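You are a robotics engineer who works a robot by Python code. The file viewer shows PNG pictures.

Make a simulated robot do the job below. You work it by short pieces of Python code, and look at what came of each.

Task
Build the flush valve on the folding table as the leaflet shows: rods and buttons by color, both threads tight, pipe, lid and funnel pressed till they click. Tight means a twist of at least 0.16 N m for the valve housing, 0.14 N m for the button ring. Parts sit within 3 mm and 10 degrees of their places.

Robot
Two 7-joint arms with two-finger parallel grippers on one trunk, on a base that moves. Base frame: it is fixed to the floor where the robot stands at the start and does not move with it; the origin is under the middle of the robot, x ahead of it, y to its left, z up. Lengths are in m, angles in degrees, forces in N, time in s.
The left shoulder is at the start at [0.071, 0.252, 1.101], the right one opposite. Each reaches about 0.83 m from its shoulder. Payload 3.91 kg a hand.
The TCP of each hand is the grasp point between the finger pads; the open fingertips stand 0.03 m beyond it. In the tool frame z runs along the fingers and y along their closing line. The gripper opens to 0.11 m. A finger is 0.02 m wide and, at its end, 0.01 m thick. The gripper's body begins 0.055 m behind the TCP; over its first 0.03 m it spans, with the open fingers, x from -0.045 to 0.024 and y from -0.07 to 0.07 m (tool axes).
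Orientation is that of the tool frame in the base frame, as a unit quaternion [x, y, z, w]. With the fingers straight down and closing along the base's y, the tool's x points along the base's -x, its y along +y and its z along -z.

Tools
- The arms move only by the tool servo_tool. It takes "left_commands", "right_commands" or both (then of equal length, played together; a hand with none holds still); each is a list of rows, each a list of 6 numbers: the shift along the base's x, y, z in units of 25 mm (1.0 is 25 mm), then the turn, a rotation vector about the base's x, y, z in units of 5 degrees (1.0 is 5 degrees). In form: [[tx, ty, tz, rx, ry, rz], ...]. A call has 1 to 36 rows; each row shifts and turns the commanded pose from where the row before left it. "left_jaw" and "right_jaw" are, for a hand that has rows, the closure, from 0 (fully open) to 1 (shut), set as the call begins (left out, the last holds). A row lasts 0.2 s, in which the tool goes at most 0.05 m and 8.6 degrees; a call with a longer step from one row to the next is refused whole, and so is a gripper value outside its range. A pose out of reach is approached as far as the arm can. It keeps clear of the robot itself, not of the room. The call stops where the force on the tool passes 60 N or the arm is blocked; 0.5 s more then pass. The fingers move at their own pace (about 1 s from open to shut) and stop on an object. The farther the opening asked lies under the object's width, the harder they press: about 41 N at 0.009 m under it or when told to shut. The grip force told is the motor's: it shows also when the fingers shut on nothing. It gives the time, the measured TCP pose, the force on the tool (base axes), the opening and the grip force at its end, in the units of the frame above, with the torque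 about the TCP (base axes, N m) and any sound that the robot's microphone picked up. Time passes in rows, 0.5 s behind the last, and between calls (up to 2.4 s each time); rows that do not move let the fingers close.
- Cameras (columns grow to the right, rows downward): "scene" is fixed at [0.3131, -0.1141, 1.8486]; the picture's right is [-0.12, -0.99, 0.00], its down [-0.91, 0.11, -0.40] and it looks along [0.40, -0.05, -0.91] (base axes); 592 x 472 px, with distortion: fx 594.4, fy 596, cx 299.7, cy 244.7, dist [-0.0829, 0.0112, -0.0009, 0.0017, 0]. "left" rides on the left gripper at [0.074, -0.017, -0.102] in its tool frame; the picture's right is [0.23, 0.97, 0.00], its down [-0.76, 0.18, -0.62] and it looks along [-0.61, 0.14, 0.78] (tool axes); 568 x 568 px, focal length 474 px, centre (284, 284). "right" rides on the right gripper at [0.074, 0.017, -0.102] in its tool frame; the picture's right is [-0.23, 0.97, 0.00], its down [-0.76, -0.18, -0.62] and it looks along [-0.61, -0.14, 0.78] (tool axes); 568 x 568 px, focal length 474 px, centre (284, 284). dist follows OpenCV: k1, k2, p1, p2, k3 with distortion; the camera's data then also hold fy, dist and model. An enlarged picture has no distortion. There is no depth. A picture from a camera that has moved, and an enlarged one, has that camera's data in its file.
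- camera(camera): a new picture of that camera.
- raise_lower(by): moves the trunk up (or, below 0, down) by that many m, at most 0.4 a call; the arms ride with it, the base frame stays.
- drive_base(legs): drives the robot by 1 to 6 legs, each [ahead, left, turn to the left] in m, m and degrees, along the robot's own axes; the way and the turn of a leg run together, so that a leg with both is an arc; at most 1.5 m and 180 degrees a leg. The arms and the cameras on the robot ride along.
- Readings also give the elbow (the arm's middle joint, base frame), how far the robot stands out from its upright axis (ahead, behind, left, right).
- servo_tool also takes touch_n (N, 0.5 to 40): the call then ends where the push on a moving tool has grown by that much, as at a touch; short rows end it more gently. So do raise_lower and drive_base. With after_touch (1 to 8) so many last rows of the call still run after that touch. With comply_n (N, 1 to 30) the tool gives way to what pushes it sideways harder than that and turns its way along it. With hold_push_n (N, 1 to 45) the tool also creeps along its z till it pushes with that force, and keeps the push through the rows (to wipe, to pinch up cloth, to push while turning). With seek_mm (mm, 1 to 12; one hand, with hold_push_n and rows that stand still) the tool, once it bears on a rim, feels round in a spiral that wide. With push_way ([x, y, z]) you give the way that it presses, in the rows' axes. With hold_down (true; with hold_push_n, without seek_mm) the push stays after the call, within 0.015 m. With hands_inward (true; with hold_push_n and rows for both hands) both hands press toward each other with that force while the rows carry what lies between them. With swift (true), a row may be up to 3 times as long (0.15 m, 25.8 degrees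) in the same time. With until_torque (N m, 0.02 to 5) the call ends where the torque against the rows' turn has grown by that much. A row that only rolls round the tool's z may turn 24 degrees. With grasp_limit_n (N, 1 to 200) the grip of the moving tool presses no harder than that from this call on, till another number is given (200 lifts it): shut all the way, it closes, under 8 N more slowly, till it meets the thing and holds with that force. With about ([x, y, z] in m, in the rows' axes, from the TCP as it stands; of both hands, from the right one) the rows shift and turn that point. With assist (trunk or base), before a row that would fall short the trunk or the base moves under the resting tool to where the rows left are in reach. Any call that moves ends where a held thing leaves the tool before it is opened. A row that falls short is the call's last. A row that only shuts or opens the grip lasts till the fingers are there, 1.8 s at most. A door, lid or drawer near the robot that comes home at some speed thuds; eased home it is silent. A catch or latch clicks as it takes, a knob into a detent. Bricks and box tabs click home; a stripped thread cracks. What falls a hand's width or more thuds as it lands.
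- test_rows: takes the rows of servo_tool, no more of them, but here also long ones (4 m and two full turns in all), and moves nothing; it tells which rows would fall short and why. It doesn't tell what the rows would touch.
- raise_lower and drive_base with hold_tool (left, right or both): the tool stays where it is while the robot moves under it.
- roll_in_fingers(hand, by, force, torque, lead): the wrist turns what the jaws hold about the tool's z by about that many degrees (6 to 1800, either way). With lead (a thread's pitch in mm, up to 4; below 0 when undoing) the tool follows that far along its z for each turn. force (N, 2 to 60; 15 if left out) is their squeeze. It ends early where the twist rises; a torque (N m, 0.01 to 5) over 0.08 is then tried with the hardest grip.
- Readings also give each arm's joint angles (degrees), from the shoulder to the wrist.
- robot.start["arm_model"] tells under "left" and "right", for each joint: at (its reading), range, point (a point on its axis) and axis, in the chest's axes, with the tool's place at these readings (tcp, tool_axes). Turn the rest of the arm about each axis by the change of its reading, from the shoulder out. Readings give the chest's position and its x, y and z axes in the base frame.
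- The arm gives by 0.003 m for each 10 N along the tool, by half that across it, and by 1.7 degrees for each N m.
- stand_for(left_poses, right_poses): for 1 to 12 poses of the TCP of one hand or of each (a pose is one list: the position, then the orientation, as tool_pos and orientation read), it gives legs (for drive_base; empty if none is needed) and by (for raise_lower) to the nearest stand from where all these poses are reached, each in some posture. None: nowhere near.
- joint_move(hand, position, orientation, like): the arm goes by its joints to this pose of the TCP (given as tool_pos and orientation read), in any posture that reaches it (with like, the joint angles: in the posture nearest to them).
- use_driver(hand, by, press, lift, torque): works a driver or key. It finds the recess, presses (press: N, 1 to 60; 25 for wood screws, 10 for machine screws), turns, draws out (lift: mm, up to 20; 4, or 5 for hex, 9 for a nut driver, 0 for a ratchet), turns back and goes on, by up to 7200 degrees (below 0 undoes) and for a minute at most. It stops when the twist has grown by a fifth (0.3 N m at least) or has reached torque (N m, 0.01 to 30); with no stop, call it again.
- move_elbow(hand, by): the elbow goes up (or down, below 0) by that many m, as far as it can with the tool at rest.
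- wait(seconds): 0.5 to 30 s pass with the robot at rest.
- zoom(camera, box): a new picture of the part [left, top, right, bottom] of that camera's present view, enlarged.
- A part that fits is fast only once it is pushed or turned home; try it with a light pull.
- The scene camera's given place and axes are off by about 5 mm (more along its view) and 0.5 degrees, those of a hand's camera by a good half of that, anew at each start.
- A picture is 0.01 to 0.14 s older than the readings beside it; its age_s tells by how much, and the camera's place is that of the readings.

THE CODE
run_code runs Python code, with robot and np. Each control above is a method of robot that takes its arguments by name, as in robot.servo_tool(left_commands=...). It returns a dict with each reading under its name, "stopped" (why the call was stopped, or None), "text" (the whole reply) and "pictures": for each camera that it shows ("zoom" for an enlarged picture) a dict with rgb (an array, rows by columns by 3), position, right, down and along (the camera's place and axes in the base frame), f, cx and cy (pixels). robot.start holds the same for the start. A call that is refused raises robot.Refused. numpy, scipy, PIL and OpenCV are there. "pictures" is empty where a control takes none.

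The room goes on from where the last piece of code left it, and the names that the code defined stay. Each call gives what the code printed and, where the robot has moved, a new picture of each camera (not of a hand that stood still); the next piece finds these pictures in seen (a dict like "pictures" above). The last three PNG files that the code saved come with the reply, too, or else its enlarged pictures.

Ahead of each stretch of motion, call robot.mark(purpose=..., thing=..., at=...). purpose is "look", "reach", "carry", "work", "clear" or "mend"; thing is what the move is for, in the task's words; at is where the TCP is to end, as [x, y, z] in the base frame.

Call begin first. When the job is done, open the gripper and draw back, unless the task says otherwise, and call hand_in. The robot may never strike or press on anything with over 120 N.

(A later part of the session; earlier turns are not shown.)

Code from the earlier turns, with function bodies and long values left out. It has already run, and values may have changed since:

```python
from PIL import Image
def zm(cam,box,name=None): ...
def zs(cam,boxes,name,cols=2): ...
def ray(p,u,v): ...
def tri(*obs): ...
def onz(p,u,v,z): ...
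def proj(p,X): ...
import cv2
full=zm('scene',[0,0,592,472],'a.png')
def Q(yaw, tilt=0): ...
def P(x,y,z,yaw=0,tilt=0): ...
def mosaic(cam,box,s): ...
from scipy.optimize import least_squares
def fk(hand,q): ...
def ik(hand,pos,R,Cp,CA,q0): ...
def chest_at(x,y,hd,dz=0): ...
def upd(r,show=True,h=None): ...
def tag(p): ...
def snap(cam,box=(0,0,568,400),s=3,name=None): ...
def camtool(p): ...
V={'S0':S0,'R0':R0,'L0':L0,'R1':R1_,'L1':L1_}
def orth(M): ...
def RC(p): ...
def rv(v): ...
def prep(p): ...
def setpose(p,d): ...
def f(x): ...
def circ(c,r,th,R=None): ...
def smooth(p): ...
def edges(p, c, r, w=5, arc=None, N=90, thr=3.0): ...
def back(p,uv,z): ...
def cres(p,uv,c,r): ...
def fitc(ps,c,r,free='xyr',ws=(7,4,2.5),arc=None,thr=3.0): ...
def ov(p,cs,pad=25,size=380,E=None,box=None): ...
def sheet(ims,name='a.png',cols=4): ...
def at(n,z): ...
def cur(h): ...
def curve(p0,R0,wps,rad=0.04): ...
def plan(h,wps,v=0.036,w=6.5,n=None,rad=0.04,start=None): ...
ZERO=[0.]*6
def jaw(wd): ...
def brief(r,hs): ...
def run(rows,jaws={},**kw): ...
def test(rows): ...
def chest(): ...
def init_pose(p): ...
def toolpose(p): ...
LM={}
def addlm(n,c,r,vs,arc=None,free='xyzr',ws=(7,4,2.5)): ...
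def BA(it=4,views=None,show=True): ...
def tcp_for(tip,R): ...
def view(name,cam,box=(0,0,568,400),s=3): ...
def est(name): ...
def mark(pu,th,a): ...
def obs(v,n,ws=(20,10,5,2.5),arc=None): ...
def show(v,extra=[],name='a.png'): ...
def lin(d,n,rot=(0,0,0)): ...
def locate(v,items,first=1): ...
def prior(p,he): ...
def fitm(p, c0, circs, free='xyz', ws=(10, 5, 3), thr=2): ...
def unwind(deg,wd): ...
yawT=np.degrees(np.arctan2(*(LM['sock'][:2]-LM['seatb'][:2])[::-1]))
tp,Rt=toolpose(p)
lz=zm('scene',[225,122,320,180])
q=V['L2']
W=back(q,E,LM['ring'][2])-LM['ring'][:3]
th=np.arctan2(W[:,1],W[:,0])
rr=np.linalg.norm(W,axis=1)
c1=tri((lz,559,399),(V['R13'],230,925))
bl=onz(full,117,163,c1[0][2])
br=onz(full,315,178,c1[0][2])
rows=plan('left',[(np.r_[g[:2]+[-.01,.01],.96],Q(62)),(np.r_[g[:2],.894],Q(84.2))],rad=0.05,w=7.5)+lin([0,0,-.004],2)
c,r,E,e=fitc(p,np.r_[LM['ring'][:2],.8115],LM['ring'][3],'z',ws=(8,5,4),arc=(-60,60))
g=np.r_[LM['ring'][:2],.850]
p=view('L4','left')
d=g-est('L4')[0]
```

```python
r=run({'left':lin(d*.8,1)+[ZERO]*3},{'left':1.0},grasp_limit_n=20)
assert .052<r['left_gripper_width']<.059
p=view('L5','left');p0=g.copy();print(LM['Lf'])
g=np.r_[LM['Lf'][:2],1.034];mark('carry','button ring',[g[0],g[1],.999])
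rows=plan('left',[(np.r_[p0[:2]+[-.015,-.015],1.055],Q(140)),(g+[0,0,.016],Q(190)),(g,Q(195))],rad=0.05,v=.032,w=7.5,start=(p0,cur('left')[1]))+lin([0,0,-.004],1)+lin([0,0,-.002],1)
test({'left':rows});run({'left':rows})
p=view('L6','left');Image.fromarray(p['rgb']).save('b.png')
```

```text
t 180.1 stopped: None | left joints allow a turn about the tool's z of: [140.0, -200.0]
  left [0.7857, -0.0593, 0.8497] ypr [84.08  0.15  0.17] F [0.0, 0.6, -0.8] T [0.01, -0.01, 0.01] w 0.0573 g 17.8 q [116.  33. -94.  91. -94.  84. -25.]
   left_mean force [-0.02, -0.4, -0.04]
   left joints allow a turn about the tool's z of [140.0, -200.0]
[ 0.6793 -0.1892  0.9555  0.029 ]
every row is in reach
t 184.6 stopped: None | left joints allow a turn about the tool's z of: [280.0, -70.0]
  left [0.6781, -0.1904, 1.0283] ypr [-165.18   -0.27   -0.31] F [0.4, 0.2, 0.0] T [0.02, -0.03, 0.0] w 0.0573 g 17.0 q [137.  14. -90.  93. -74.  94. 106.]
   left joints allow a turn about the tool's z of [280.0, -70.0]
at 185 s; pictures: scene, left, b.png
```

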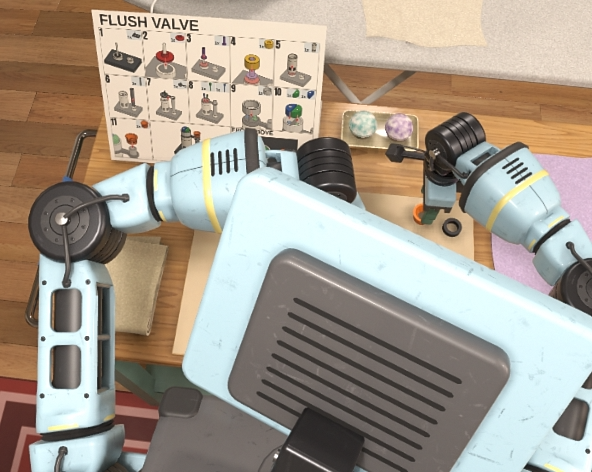

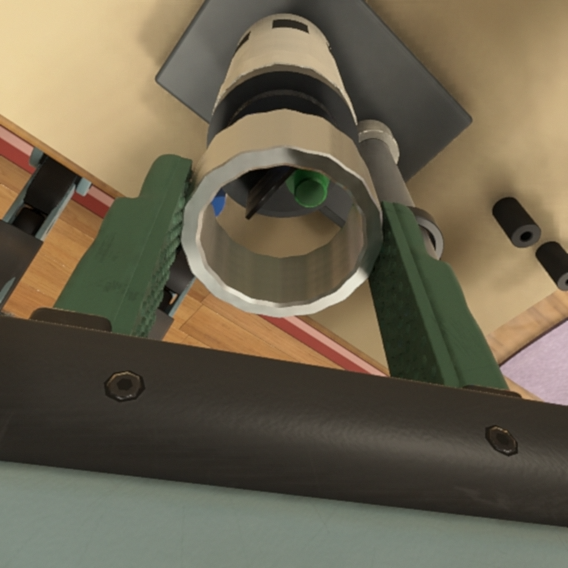

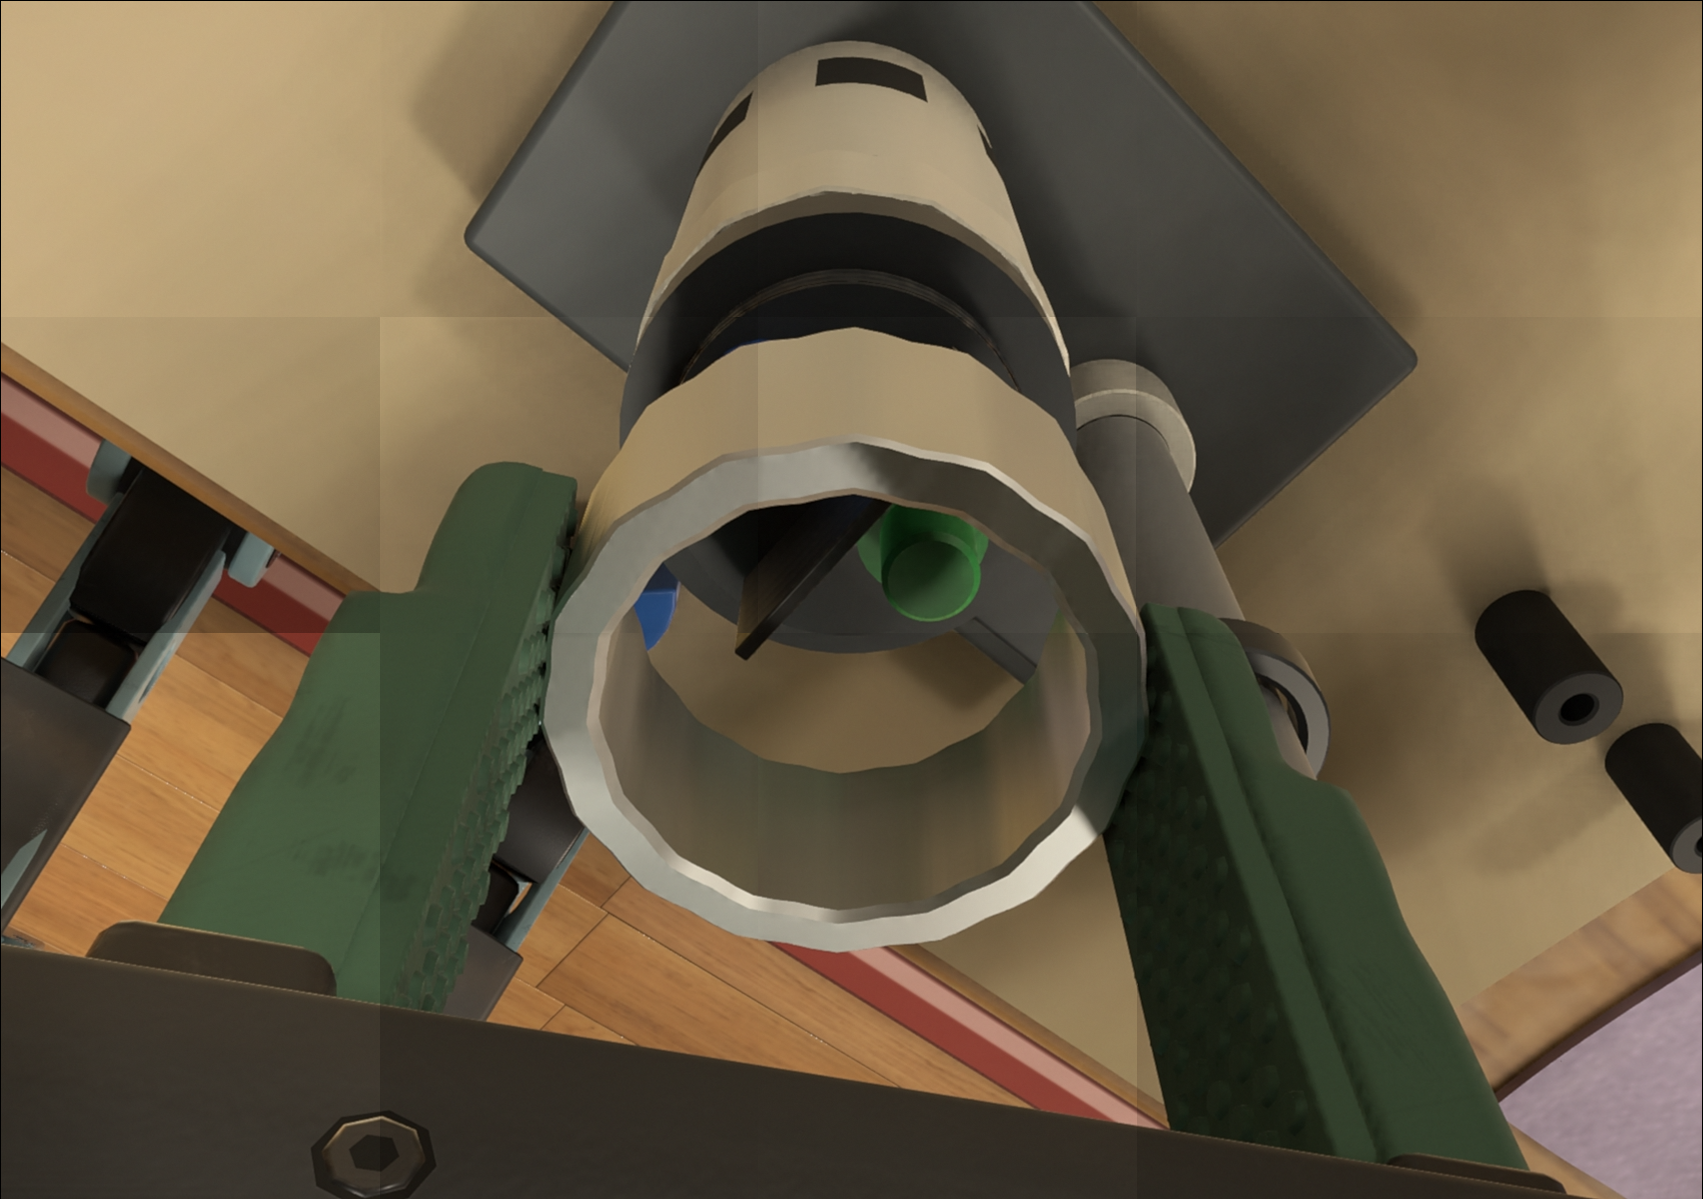

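```python
locate('L6',['bh',('Lf',[(-60,60),(160,200)]),'hb','gh',('sock',(30,110))],1);BA(show=False)
def fitring(p,c0,fixz=None):
    x=np.r_[np.array(c0)*1000,28.6,23.1,26.0]
    for w in(12,8,6):
        def cs(x):
            c=x[:3]/1000;return [(c,x[3]/1000,(112,248)),(c-[0,0,.0007],x[4]/1000,(-45,45)),(c-[0,0,x[5]/1000],x[3]/1000,(-56,56)),(c-[0,0,x[5]/1000-.0007],x[4]/1000,(135,225))]
        E=[edges(p,c,r,w,a,N=240) for c,r,a in cs(x)]
        s=least_squares(lambda y:np.r_[np.concatenate([cres(p,e,c,r) for e,(c,r,a) in zip(E,cs(y))]),(y[5]-26)*2,0 if fixz is None else (y[2]-fixz*1000)*20],x,loss='soft_l1',f_scale=.4);x=s.x
    tp,Rt=toolpose(p);print(x.round(2),(Rt.T@(x[:3]/1000-tp)*1000).round(2),np.median(np.abs(s.fun)).round(2))
    return x,ov(p,[(c,r) for c,r,a in cs(x)],E=np.concatenate(E))
locate('L5',['gdot','ring'],1)
x5,i5=fitring(V['L5'],LM['ring'][:3]);x3,i3=fitring(V['L3'],LM['ring'][:3])
tp,Rt=toolpose(p);x6,i6=fitring(p,tp+Rt@[0,0,.012]);print(LM['Lf'],LM['hb'],Rt[:,2],toolpose(V['L5'])[1].T@[0,0,1])
show('L6',[i5,i6])
```

```text
worst [(8.0, ('prior', 'L6')), (0.3, ('L6', 'hb')), (0.2, ('L6', 'bh')), (0.2, ('L6', 'Lf')), (0.2, ('L6', 'gh'))]
L6 tcp-reading mm [ 0.23  0.4  -0.07] [-0.3 -0.4  1.4  1.8 -0.3 -1.1  0.7 -0.4  0.4]
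worst [(14.2, ('L5', 'ring')), (4.8, ('prior', 'L5')), (0.8, ('L5', 'gdot'))]
L5 tcp-reading mm [ 0.11 -0.57  0.75] [ 0.5 -0.7  0.6  0.3 -0.7 -0.9 -0.8 -0.2  0.4]
[785.99 -59.53 839.32  28.25  22.8   25.9 ] [-0.32 -0.16 11.13] 0.17
[785.72 -58.99 838.23  28.48  22.95  25.9 ] [-0.57  1.86 51.94] 0.15
[ 677.47 -190.07 1015.92   28.6    22.79   25.89] [-0.83 -0.06 12.38] 0.16
[ 0.6793 -0.1892  0.9556  0.029 ] [ 0.6794 -0.1891  0.8374  0.029 ] [ 0.0037  0.0059 -1.    ] [-0.0037  0.0018 -1.    ]
at 185 s; pictures: a.png
```

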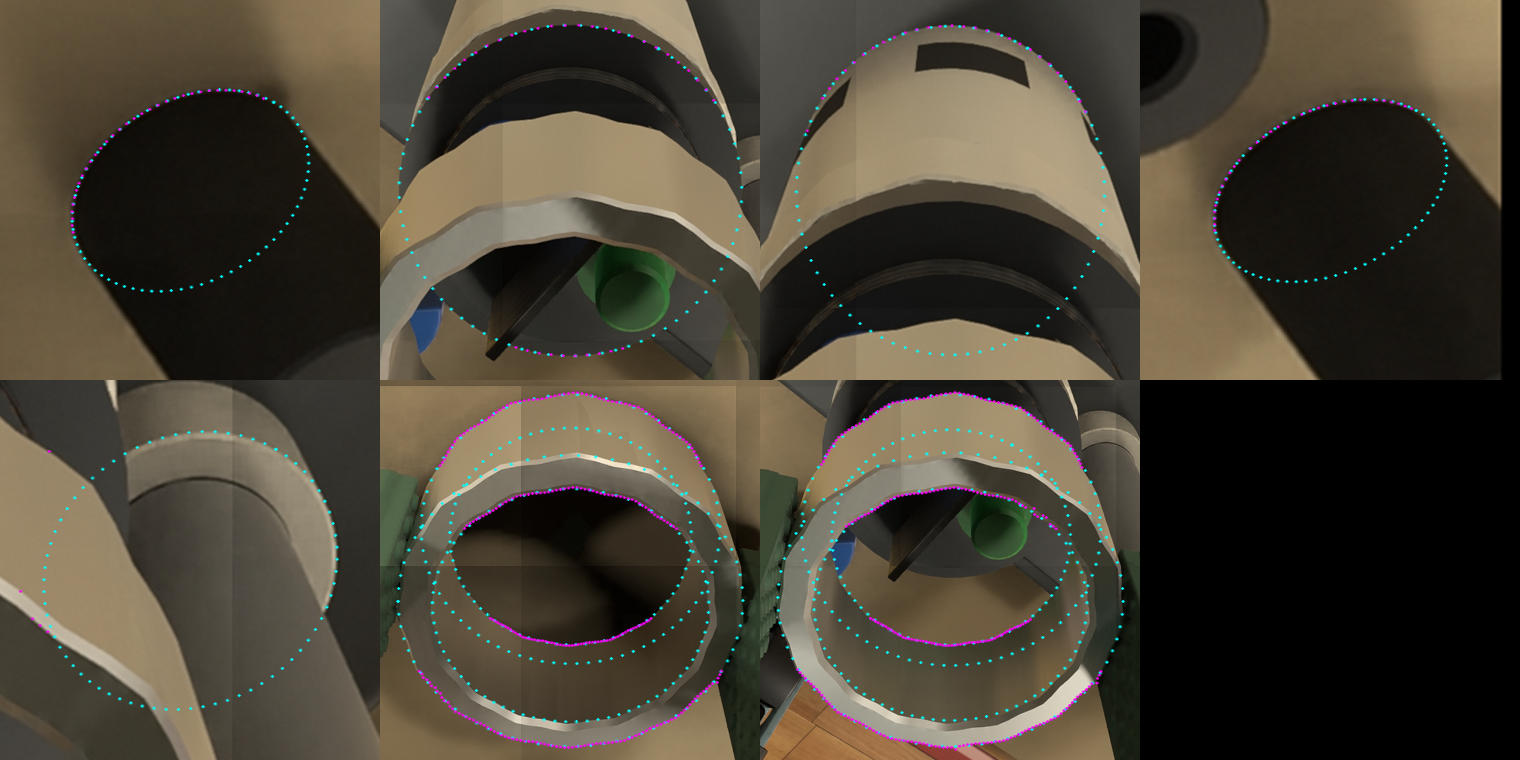

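```python
ringT=Rt.T@(x6[:3]/1000-tp)
r=run({'left':lin([.0019,.0010,-.005],2,(-.35,.22,0))+lin([0,0,-.018],4)+lin([0,0,-.014],7)},touch_n=5,comply_n=2)
p=view('L7','left');Image.fromarray(p['rgb']).save('b.png')
locate('L7',['bh','hb','gh'],1);tp,Rt=toolpose(p);print(tp+Rt@ringT,Rt[:,2])
```

```text
t 187.4 stopped: stopped in row 12 (left hand): the force on the tool changed by as much as was asked; the commanded pose now lies on the row's line, as far along as the tool got | left joints allow a turn about the tool's z of: [280.0, -90.0] / stopped in row 12 (left hand): the force on the tool changed by as much as was asked; the commanded pose now lies on the row's line, as far along as the tool got
  left [0.6804, -0.1891, 0.9985] ypr [-165.18    0.36    0.07] F [-0.9, -0.1, 0.3] T [0.03, 0.01, 0.01] w 0.0573 g 16.3 q [134.  15. -91.  94. -76.  91. 106.]
   left joints allow a turn about the tool's z of [280.0, -90.0]
worst [(6.1, ('prior', 'L7')), (0.3, ('L7', 'hb')), (0.0, ('L7', 'bh')), (0.0, ('L7', 'gh'))]
L7 tcp-reading mm [0.08 0.31 0.34] [ 0.1 -0.2  0.9  1.9  0.9 -0.1 -0.1 -0.5 -0.5]
[ 0.6796 -0.189   0.9865] [-0.0054 -0.0025 -1.    ]
at 187 s; pictures: scene, left, b.png
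```

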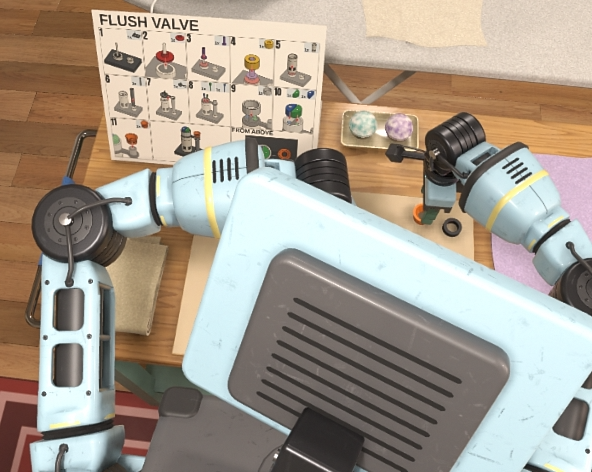

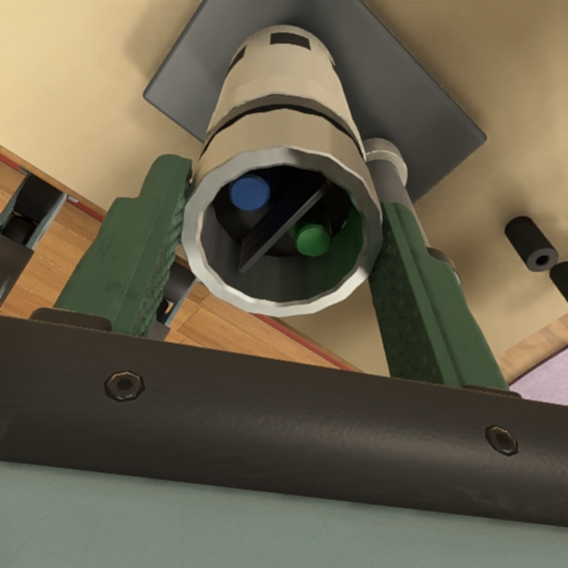

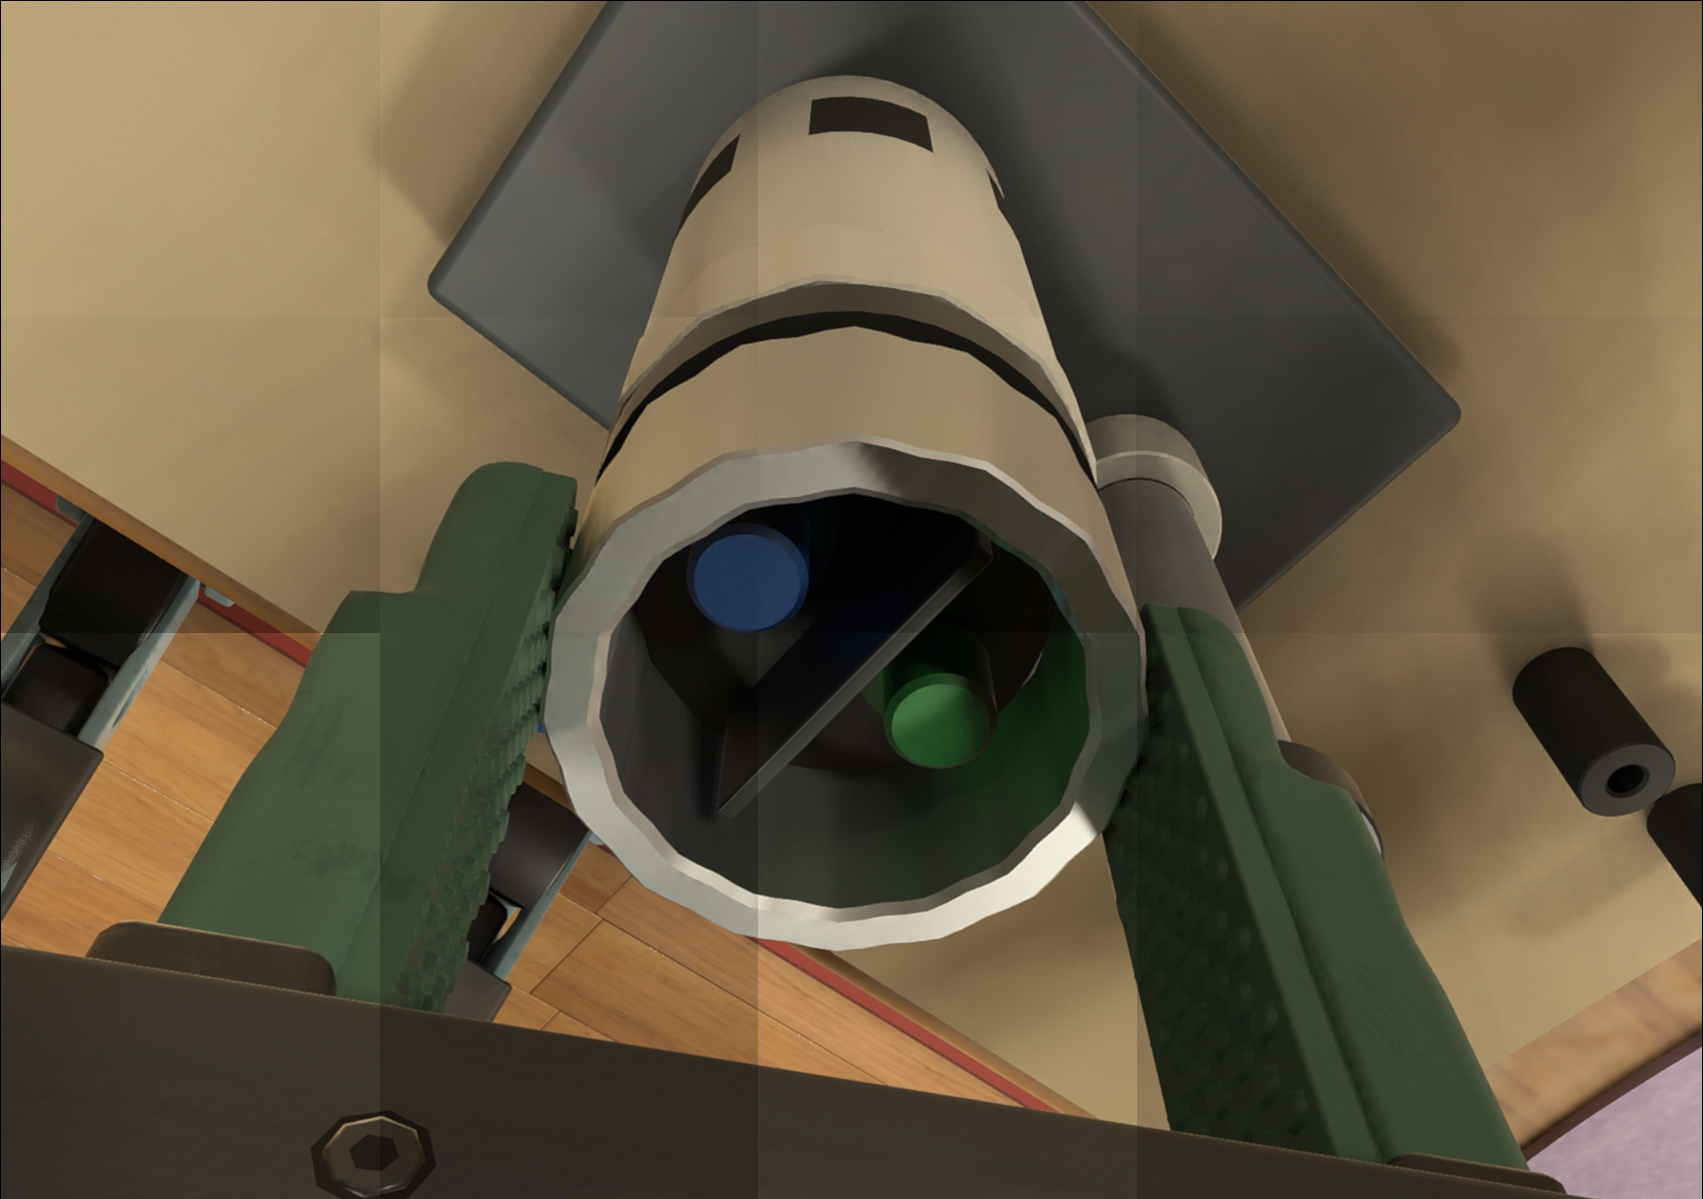

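```python
mark('work','button ring',[.6793,-.1892,.994])
rows=lin([0,0,0],30,(0,0,-268))
r=run({'left':rows},hold_push_n=4,until_torque=0.08,grasp_limit_n=12)
p=view('L8','left');Image.fromarray(p['rgb']).save('b.png')
```

```text
t 193.8 stopped: None | left joints allow a turn about the tool's z of: [10.0, -330.0]
  left [0.6793, -0.1883, 0.9969] ypr [-73.01   0.16  -0.02] F [-2.9, -0.1, 2.3] T [0.03, 0.05, 0.05] w 0.0573 g 13.1 q [ 123.   14.  -78.   95.  -86.  102. -159.]
   left joints allow a turn about the tool's z of [10.0, -330.0]
at 194 s; pictures: scene, left, b.png
```

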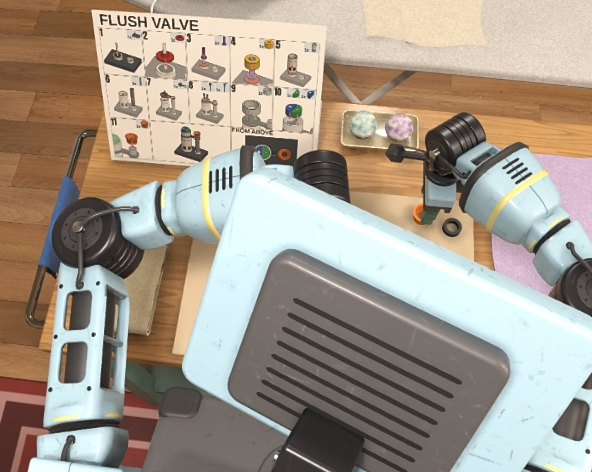

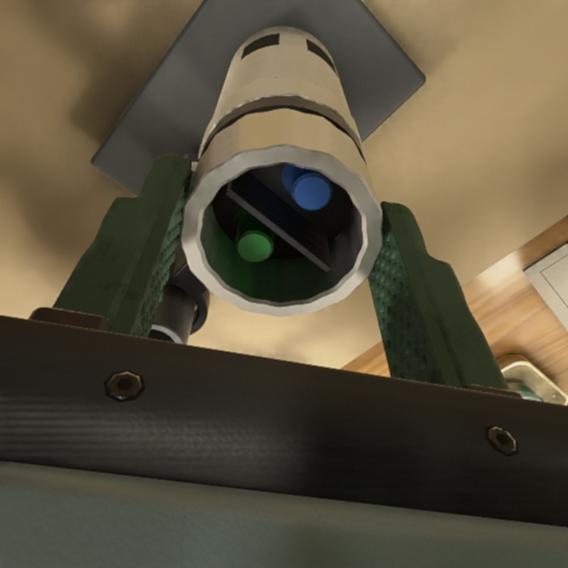

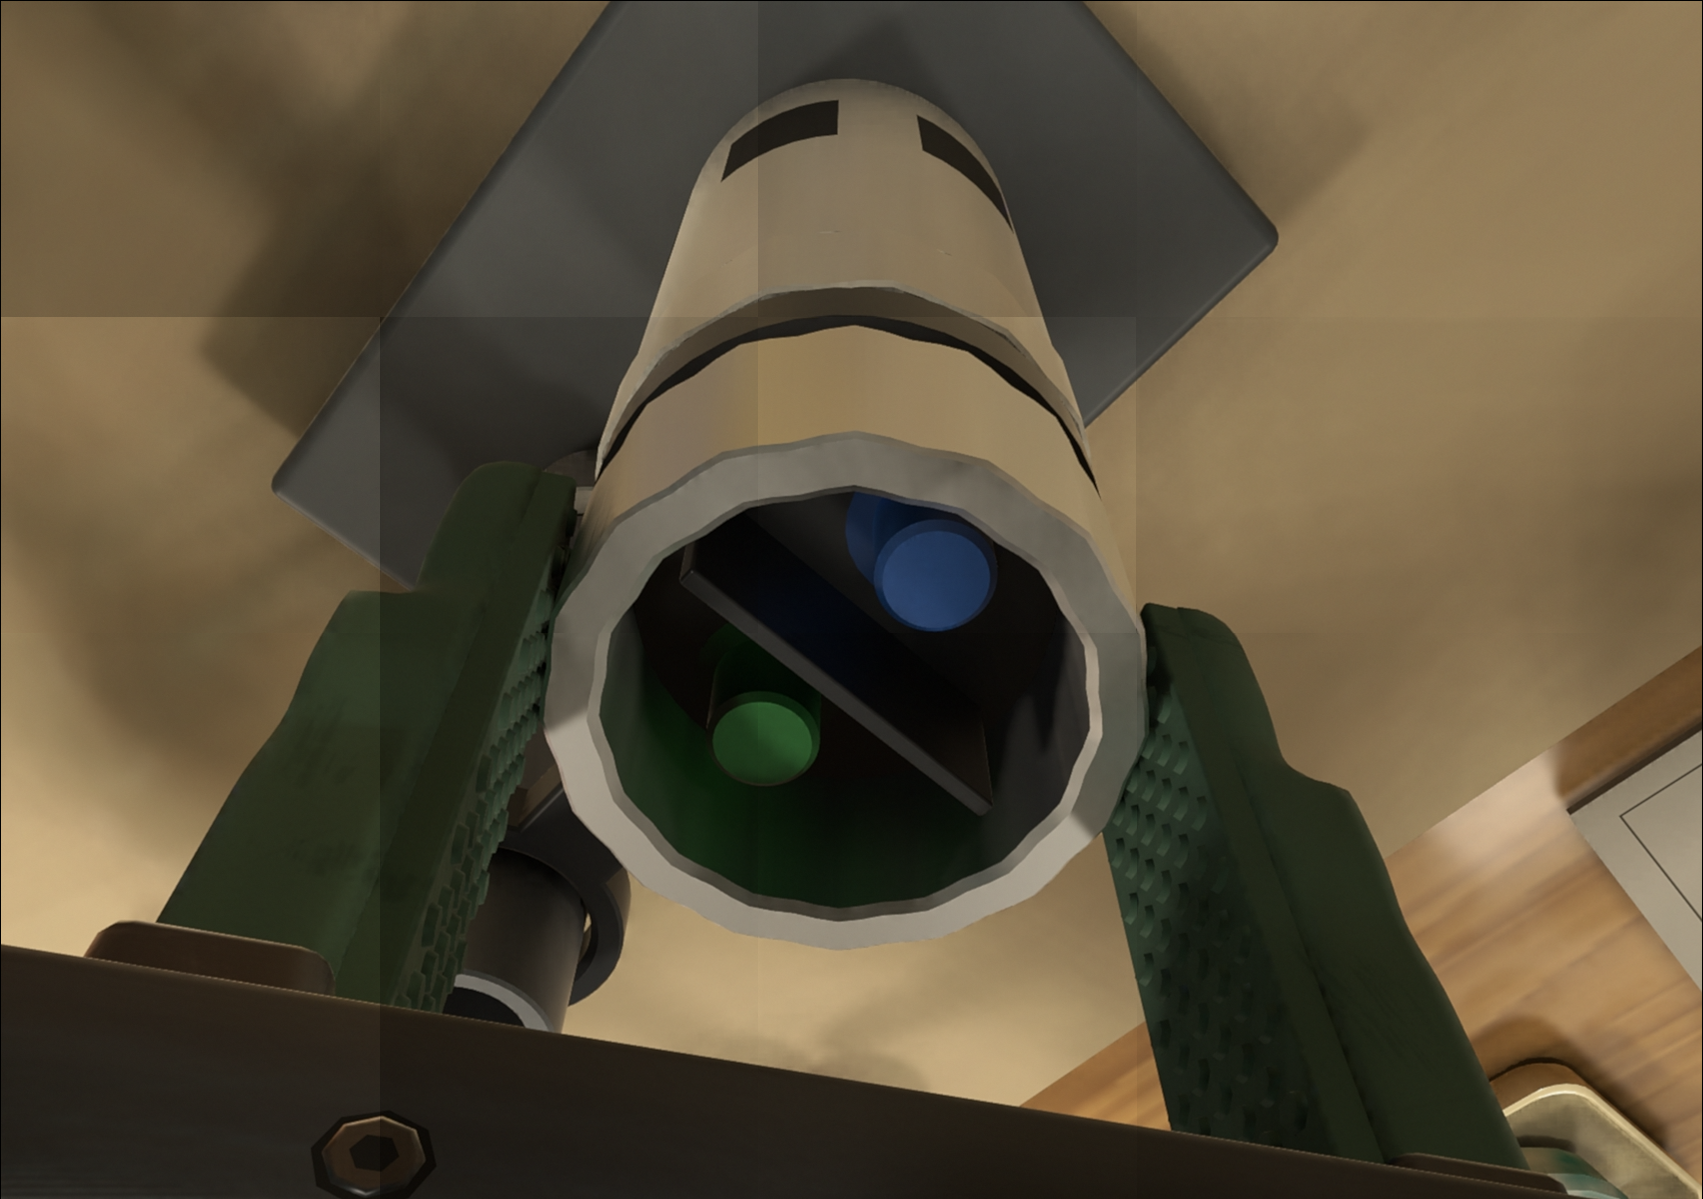

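```python
def unwind(deg,wd,h):
    n=int(np.ceil(deg/23.5))+1;sp=np.ones(n);sp[0]=sp[-1]=.5;sp*=deg/sp.sum()
    run({h:[ZERO]},{h:jaw(wd)})
    return run({h:[[0,0,0,0,0,float(s/5)] for s in sp]})
unwind(315,.066,'left')
p=view('L9','left');locate('L9',['hb',('Lf',(-45,45))],1);tp,Rt=toolpose(p)
d=LM['Lf'][:2]-tp[:2];print(d,tp);assert np.linalg.norm(d)<.0025
show('L9')
run({'left':lin([d[0]*.8,d[1]*.8,0],1)+[ZERO]*2},{'left':1.0},grasp_limit_n=12)
r=run({'left':lin([0,0,0],35,(0,0,-315))},hold_push_n=4,until_torque=0.08)
```

```text
t 194.3 stopped: None | left joints allow a turn about the tool's z of: [10.0, -330.0]
  left [0.6791, -0.188, 0.9954] ypr [-73.01   0.16  -0.02] F [-0.4, 0.3, -0.1] T [0.0, 0.0, 0.0] w 0.0663 g 0.0 q [ 123.   14.  -78.   94.  -86.  102. -160.]
   left_mean force [-0.89, 0.43, 0.99]
   left joints allow a turn about the tool's z of [10.0, -330.0]
t 197.7 stopped: None | left joints allow a turn about the tool's z of: [320.0, -20.0]
  left [0.6795, -0.1879, 0.9954] ypr [-117.74    0.22    0.14] F [0.0, -0.1, -0.6] T [0.01, 0.01, -0.02] w 0.0663 g 0.0 q [139.  15. -98.  95. -72.  85. 152.]
   left joints allow a turn about the tool's z of [320.0, -20.0]
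worst [(40.0, ('L9', 'hb')), (11.0, ('prior', 'L9')), (8.5, ('L9', 'Lf'))]
L9 tcp-reading mm [1.27 1.36 0.44] [ 1.  -0.7  0.5 -0.6  1.  -0.2  1.3 -0.2 -0.5]
[-0.0015 -0.0027] [ 0.6808 -0.1865  0.9958]
Traceback (most recent call last):
  File "code83", line 8, in <module>
    d=LM['Lf'][:2]-tp[:2];print(d,tp);assert np.linalg.norm(d)<.0025
                                             ^^^^^^^^^^^^^^^^^^^^^^^
AssertionError
at 198 s; pictures: scene, left, 841_zoom.png, 842_zoom.png, 843_zoom.png
```

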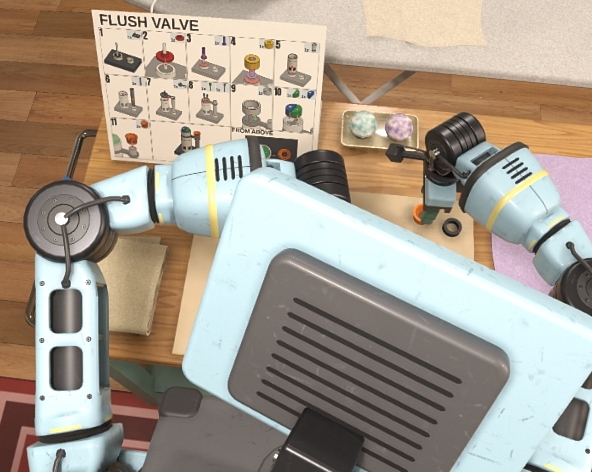

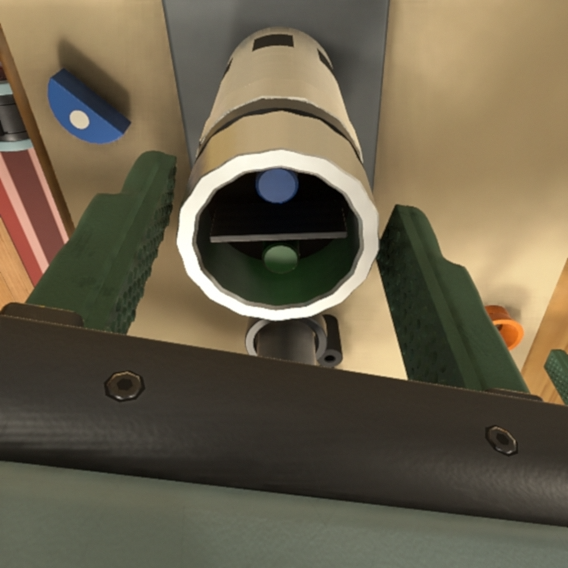

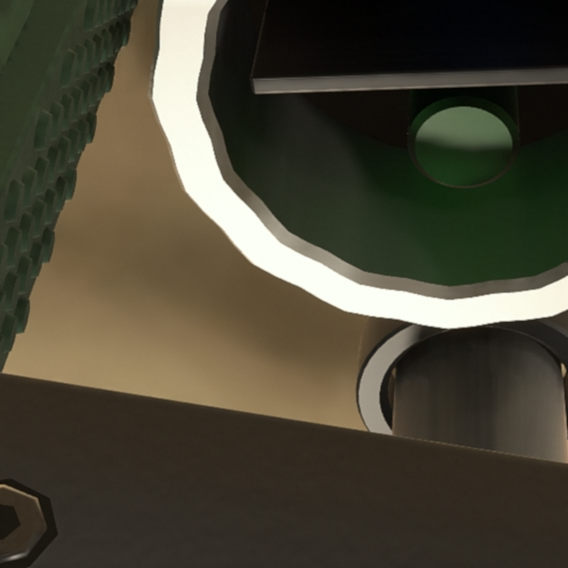

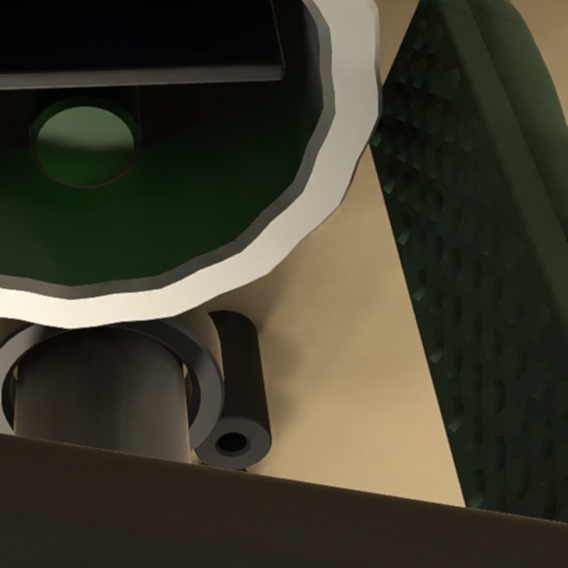

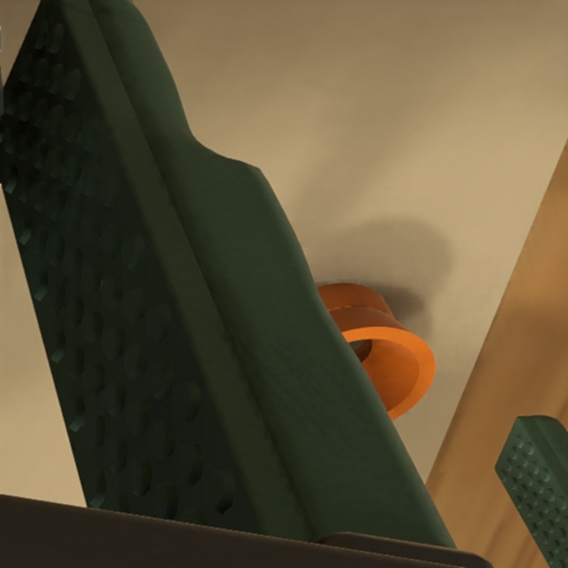

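```python
locate('L9',['bdot','hb',('fun',(20,140))],1);tp,Rt=toolpose(p)
x,i=fitring(p,np.r_[LM['Lf'][:2],.985],.985);show('L9',[i])
d=LM['Lf'][:2]-tp[:2];print(d,tp);assert np.linalg.norm(d)<.0025
run({'left':lin([d[0]*.8,d[1]*.8,0],1)+[ZERO]*2},{'left':1.0},grasp_limit_n=12)
r=run({'left':lin([0,0,0],35,(0,0,-315))},hold_push_n=4,until_torque=0.08)
```

```text
worst [(5.8, ('prior', 'L9')), (0.7, ('L9', 'hb')), (0.2, ('L9', 'bdot'))]
L9 tcp-reading mm [ 1.34 -0.42  0.6 ] [-0.4 -0.4  0.2 -0.6 -1.  -0.  -0.1  0.1 -0.7]
[ 679.31 -189.02  985.     28.52   23.19   26.07] [-1.29 -1.07 11.  ] 0.19
[-0.0016 -0.0009] [ 0.6808 -0.1883  0.996 ]
t 198.6 stopped: None | left joints allow a turn about the tool's z of: [320.0, -20.0]
  left [0.6795, -0.1888, 0.9948] ypr [-117.74    0.16    0.04] F [0.4, 0.3, 0.1] T [-0.02, 0.01, -0.02] w 0.0573 g 10.4 q [139.  15. -98.  95. -72.  85. 152.]
   left_mean force [-0.73, 0.78, -0.04]
   left joints allow a turn about the tool's z of [320.0, -20.0]
t 206.2 stopped: None | left joints allow a turn about the tool's z of: [10.0, -330.0]
  left [0.6786, -0.1875, 0.9924] ypr [-73.26   0.34   0.11] F [0.1, -0.1, 2.2] T [0.03, 0.04, 0.03] w 0.0574 g 9.9 q [ 123.   15.  -79.   95.  -86.  101. -160.]
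   left joints allow a turn about the tool's z of [10.0, -330.0]
at 206 s; pictures: scene, left, a.png
```

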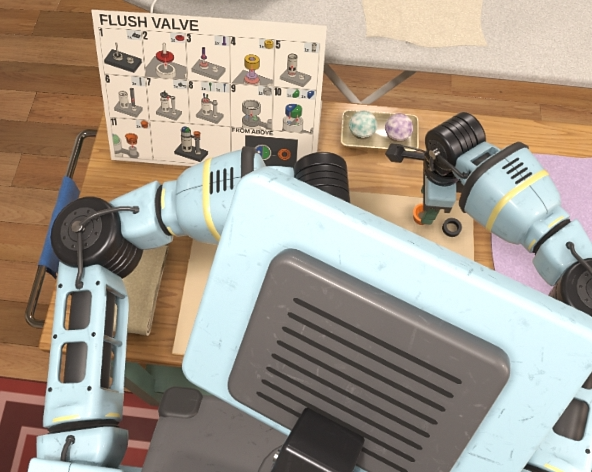

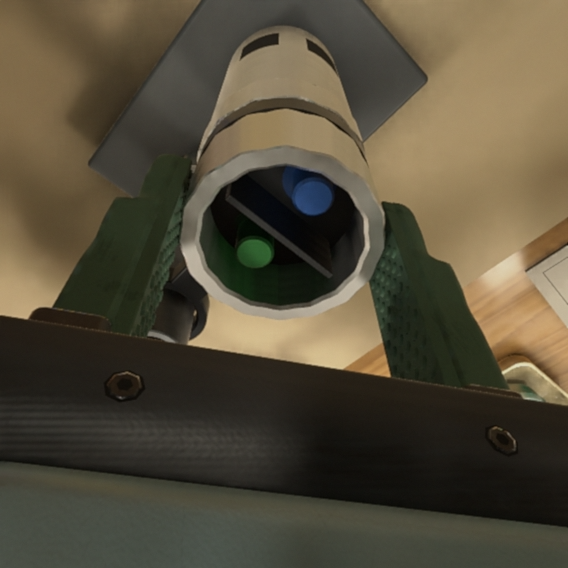

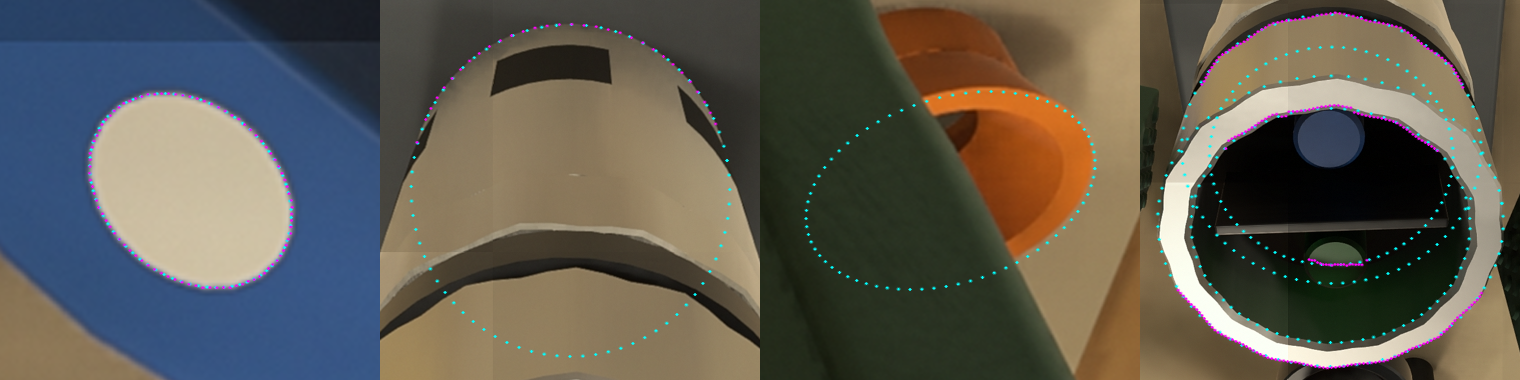

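```python
unwind(315,.066,'left')
p=view('L10','left');locate('L10',['bdot','hb',('fun',(20,140))],1);tp,Rt=toolpose(p)
x,i=fitring(p,np.r_[LM['Lf'][:2],.9832],.9832);show('L10',[i])
d=LM['Lf'][:2]-tp[:2];print(d,tp);assert np.linalg.norm(d)<.003
run({'left':lin([d[0]*.8,d[1]*.8,0],1)+[ZERO]*2},{'left':1.0},grasp_limit_n=12)
r=run({'left':lin([0,0,0],36,(0,0,-234))},hold_push_n=4,until_torque=0.075)
```

```text
t 206.8 stopped: None | left joints allow a turn about the tool's z of: [10.0, -330.0]
  left [0.6794, -0.1894, 0.9925] ypr [-73.33   0.25   0.04] F [0.3, 0.6, -0.4] T [-0.04, 0.01, 0.05] w 0.0664 g 0.0 q [ 123.   15.  -79.   95.  -86.  101. -160.]
   left_mean force [0.12, -0.08, 0.91]
   left joints allow a turn about the tool's z of [10.0, -330.0]
t 210.4 stopped: None | left joints allow a turn about the tool's z of: [320.0, -20.0]
  left [0.6804, -0.1888, 0.9921] ypr [-117.99    0.26   -0.02] F [0.2, 0.1, -0.1] T [-0.04, 0.02, -0.01] w 0.0664 g 0.0 q [133.  15. -91.  95. -77.  91. 154.]
   left joints allow a turn about the tool's z of [320.0, -20.0]
worst [(3.1, ('prior', 'L10')), (0.4, ('L10', 'bdot')), (0.2, ('L10', 'hb'))]
L10 tcp-reading mm [-0.38 -0.14 -0.1 ] [-0.4 -0.3 -0.2  1.2 -0.3 -0.9  0.3 -0.2 -0.3]
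[ 679.36 -189.18  983.2    28.61   23.16   26.05] [-0.48 -0.47  8.81] 0.18
[-0.0007 -0.0003] [ 0.68   -0.1889  0.992 ]
t 211.7 stopped: None | left joints allow a turn about the tool's z of: [320.0, -20.0]
  left [0.6789, -0.1893, 0.9931] ypr [-117.99    0.16    0.04] F [-0.4, 0.8, -0.6] T [0.0, -0.01, -0.03] w 0.0573 g 9.3 q [133.  15. -91.  95. -77.  91. 154.]
   left_mean force [-0.84, 0.21, -0.2]
   left joints allow a turn about the tool's z of [320.0, -20.0]
t 216.0 stopped: stopped in row 20 (left hand): the torque grew by the amount asked; the commanded pose is now the measured one | left joints allow a turn about the tool's z of: [210.0, -130.0] / stopped in row 20 (left hand): the torque grew by the amount asked; the commanded pose is now the measured one
  left [0.6794, -0.1895, 0.9911] ypr [126.77   0.36   0.05] F [0.3, -0.7, 0.5] T [-0.03, 0.01, -0.08] w 0.0573 g 9.2 q [127.  15. -84.  94. -82.  97.  40.]
   left joints allow a turn about the tool's z of [210.0, -130.0]
at 216 s; pictures: scene, left, a.png
```

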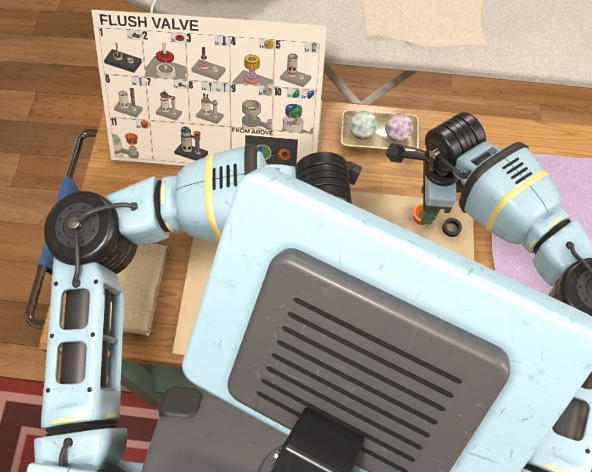

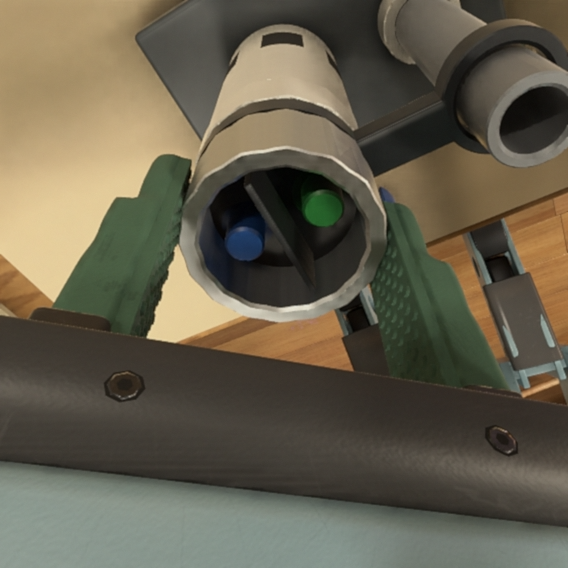

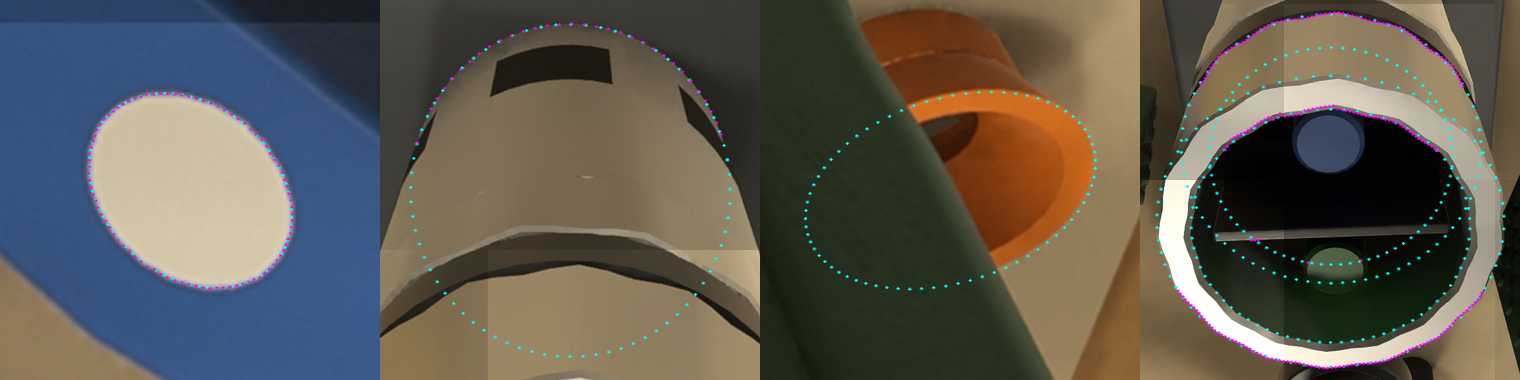

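```python
pa=view('L11','left')
r=run({'left':lin([0,0,-.0004],8,(0,0,-11))+[ZERO]},until_torque=0.42,grasp_limit_n=20)
pb=view('L12','left')
sheet([cv2.resize(q['rgb'],(851,600)) for q in(pa,pb)])
```

```text
t 217.9 stopped: None | left joints allow a turn about the tool's z of: [200.0, -140.0]
  left [0.6796, -0.1896, 0.991] ypr [116.15   0.51   0.05] F [-3.9, 2.7, 2.1] T [-0.03, 0.0, 0.23] w 0.0574 g 18.9 q [127.  15. -84.  94. -83.  98.  29.]
   left joints allow a turn about the tool's z of [200.0, -140.0]
at 218 s; pictures: scene, left, a.png
```

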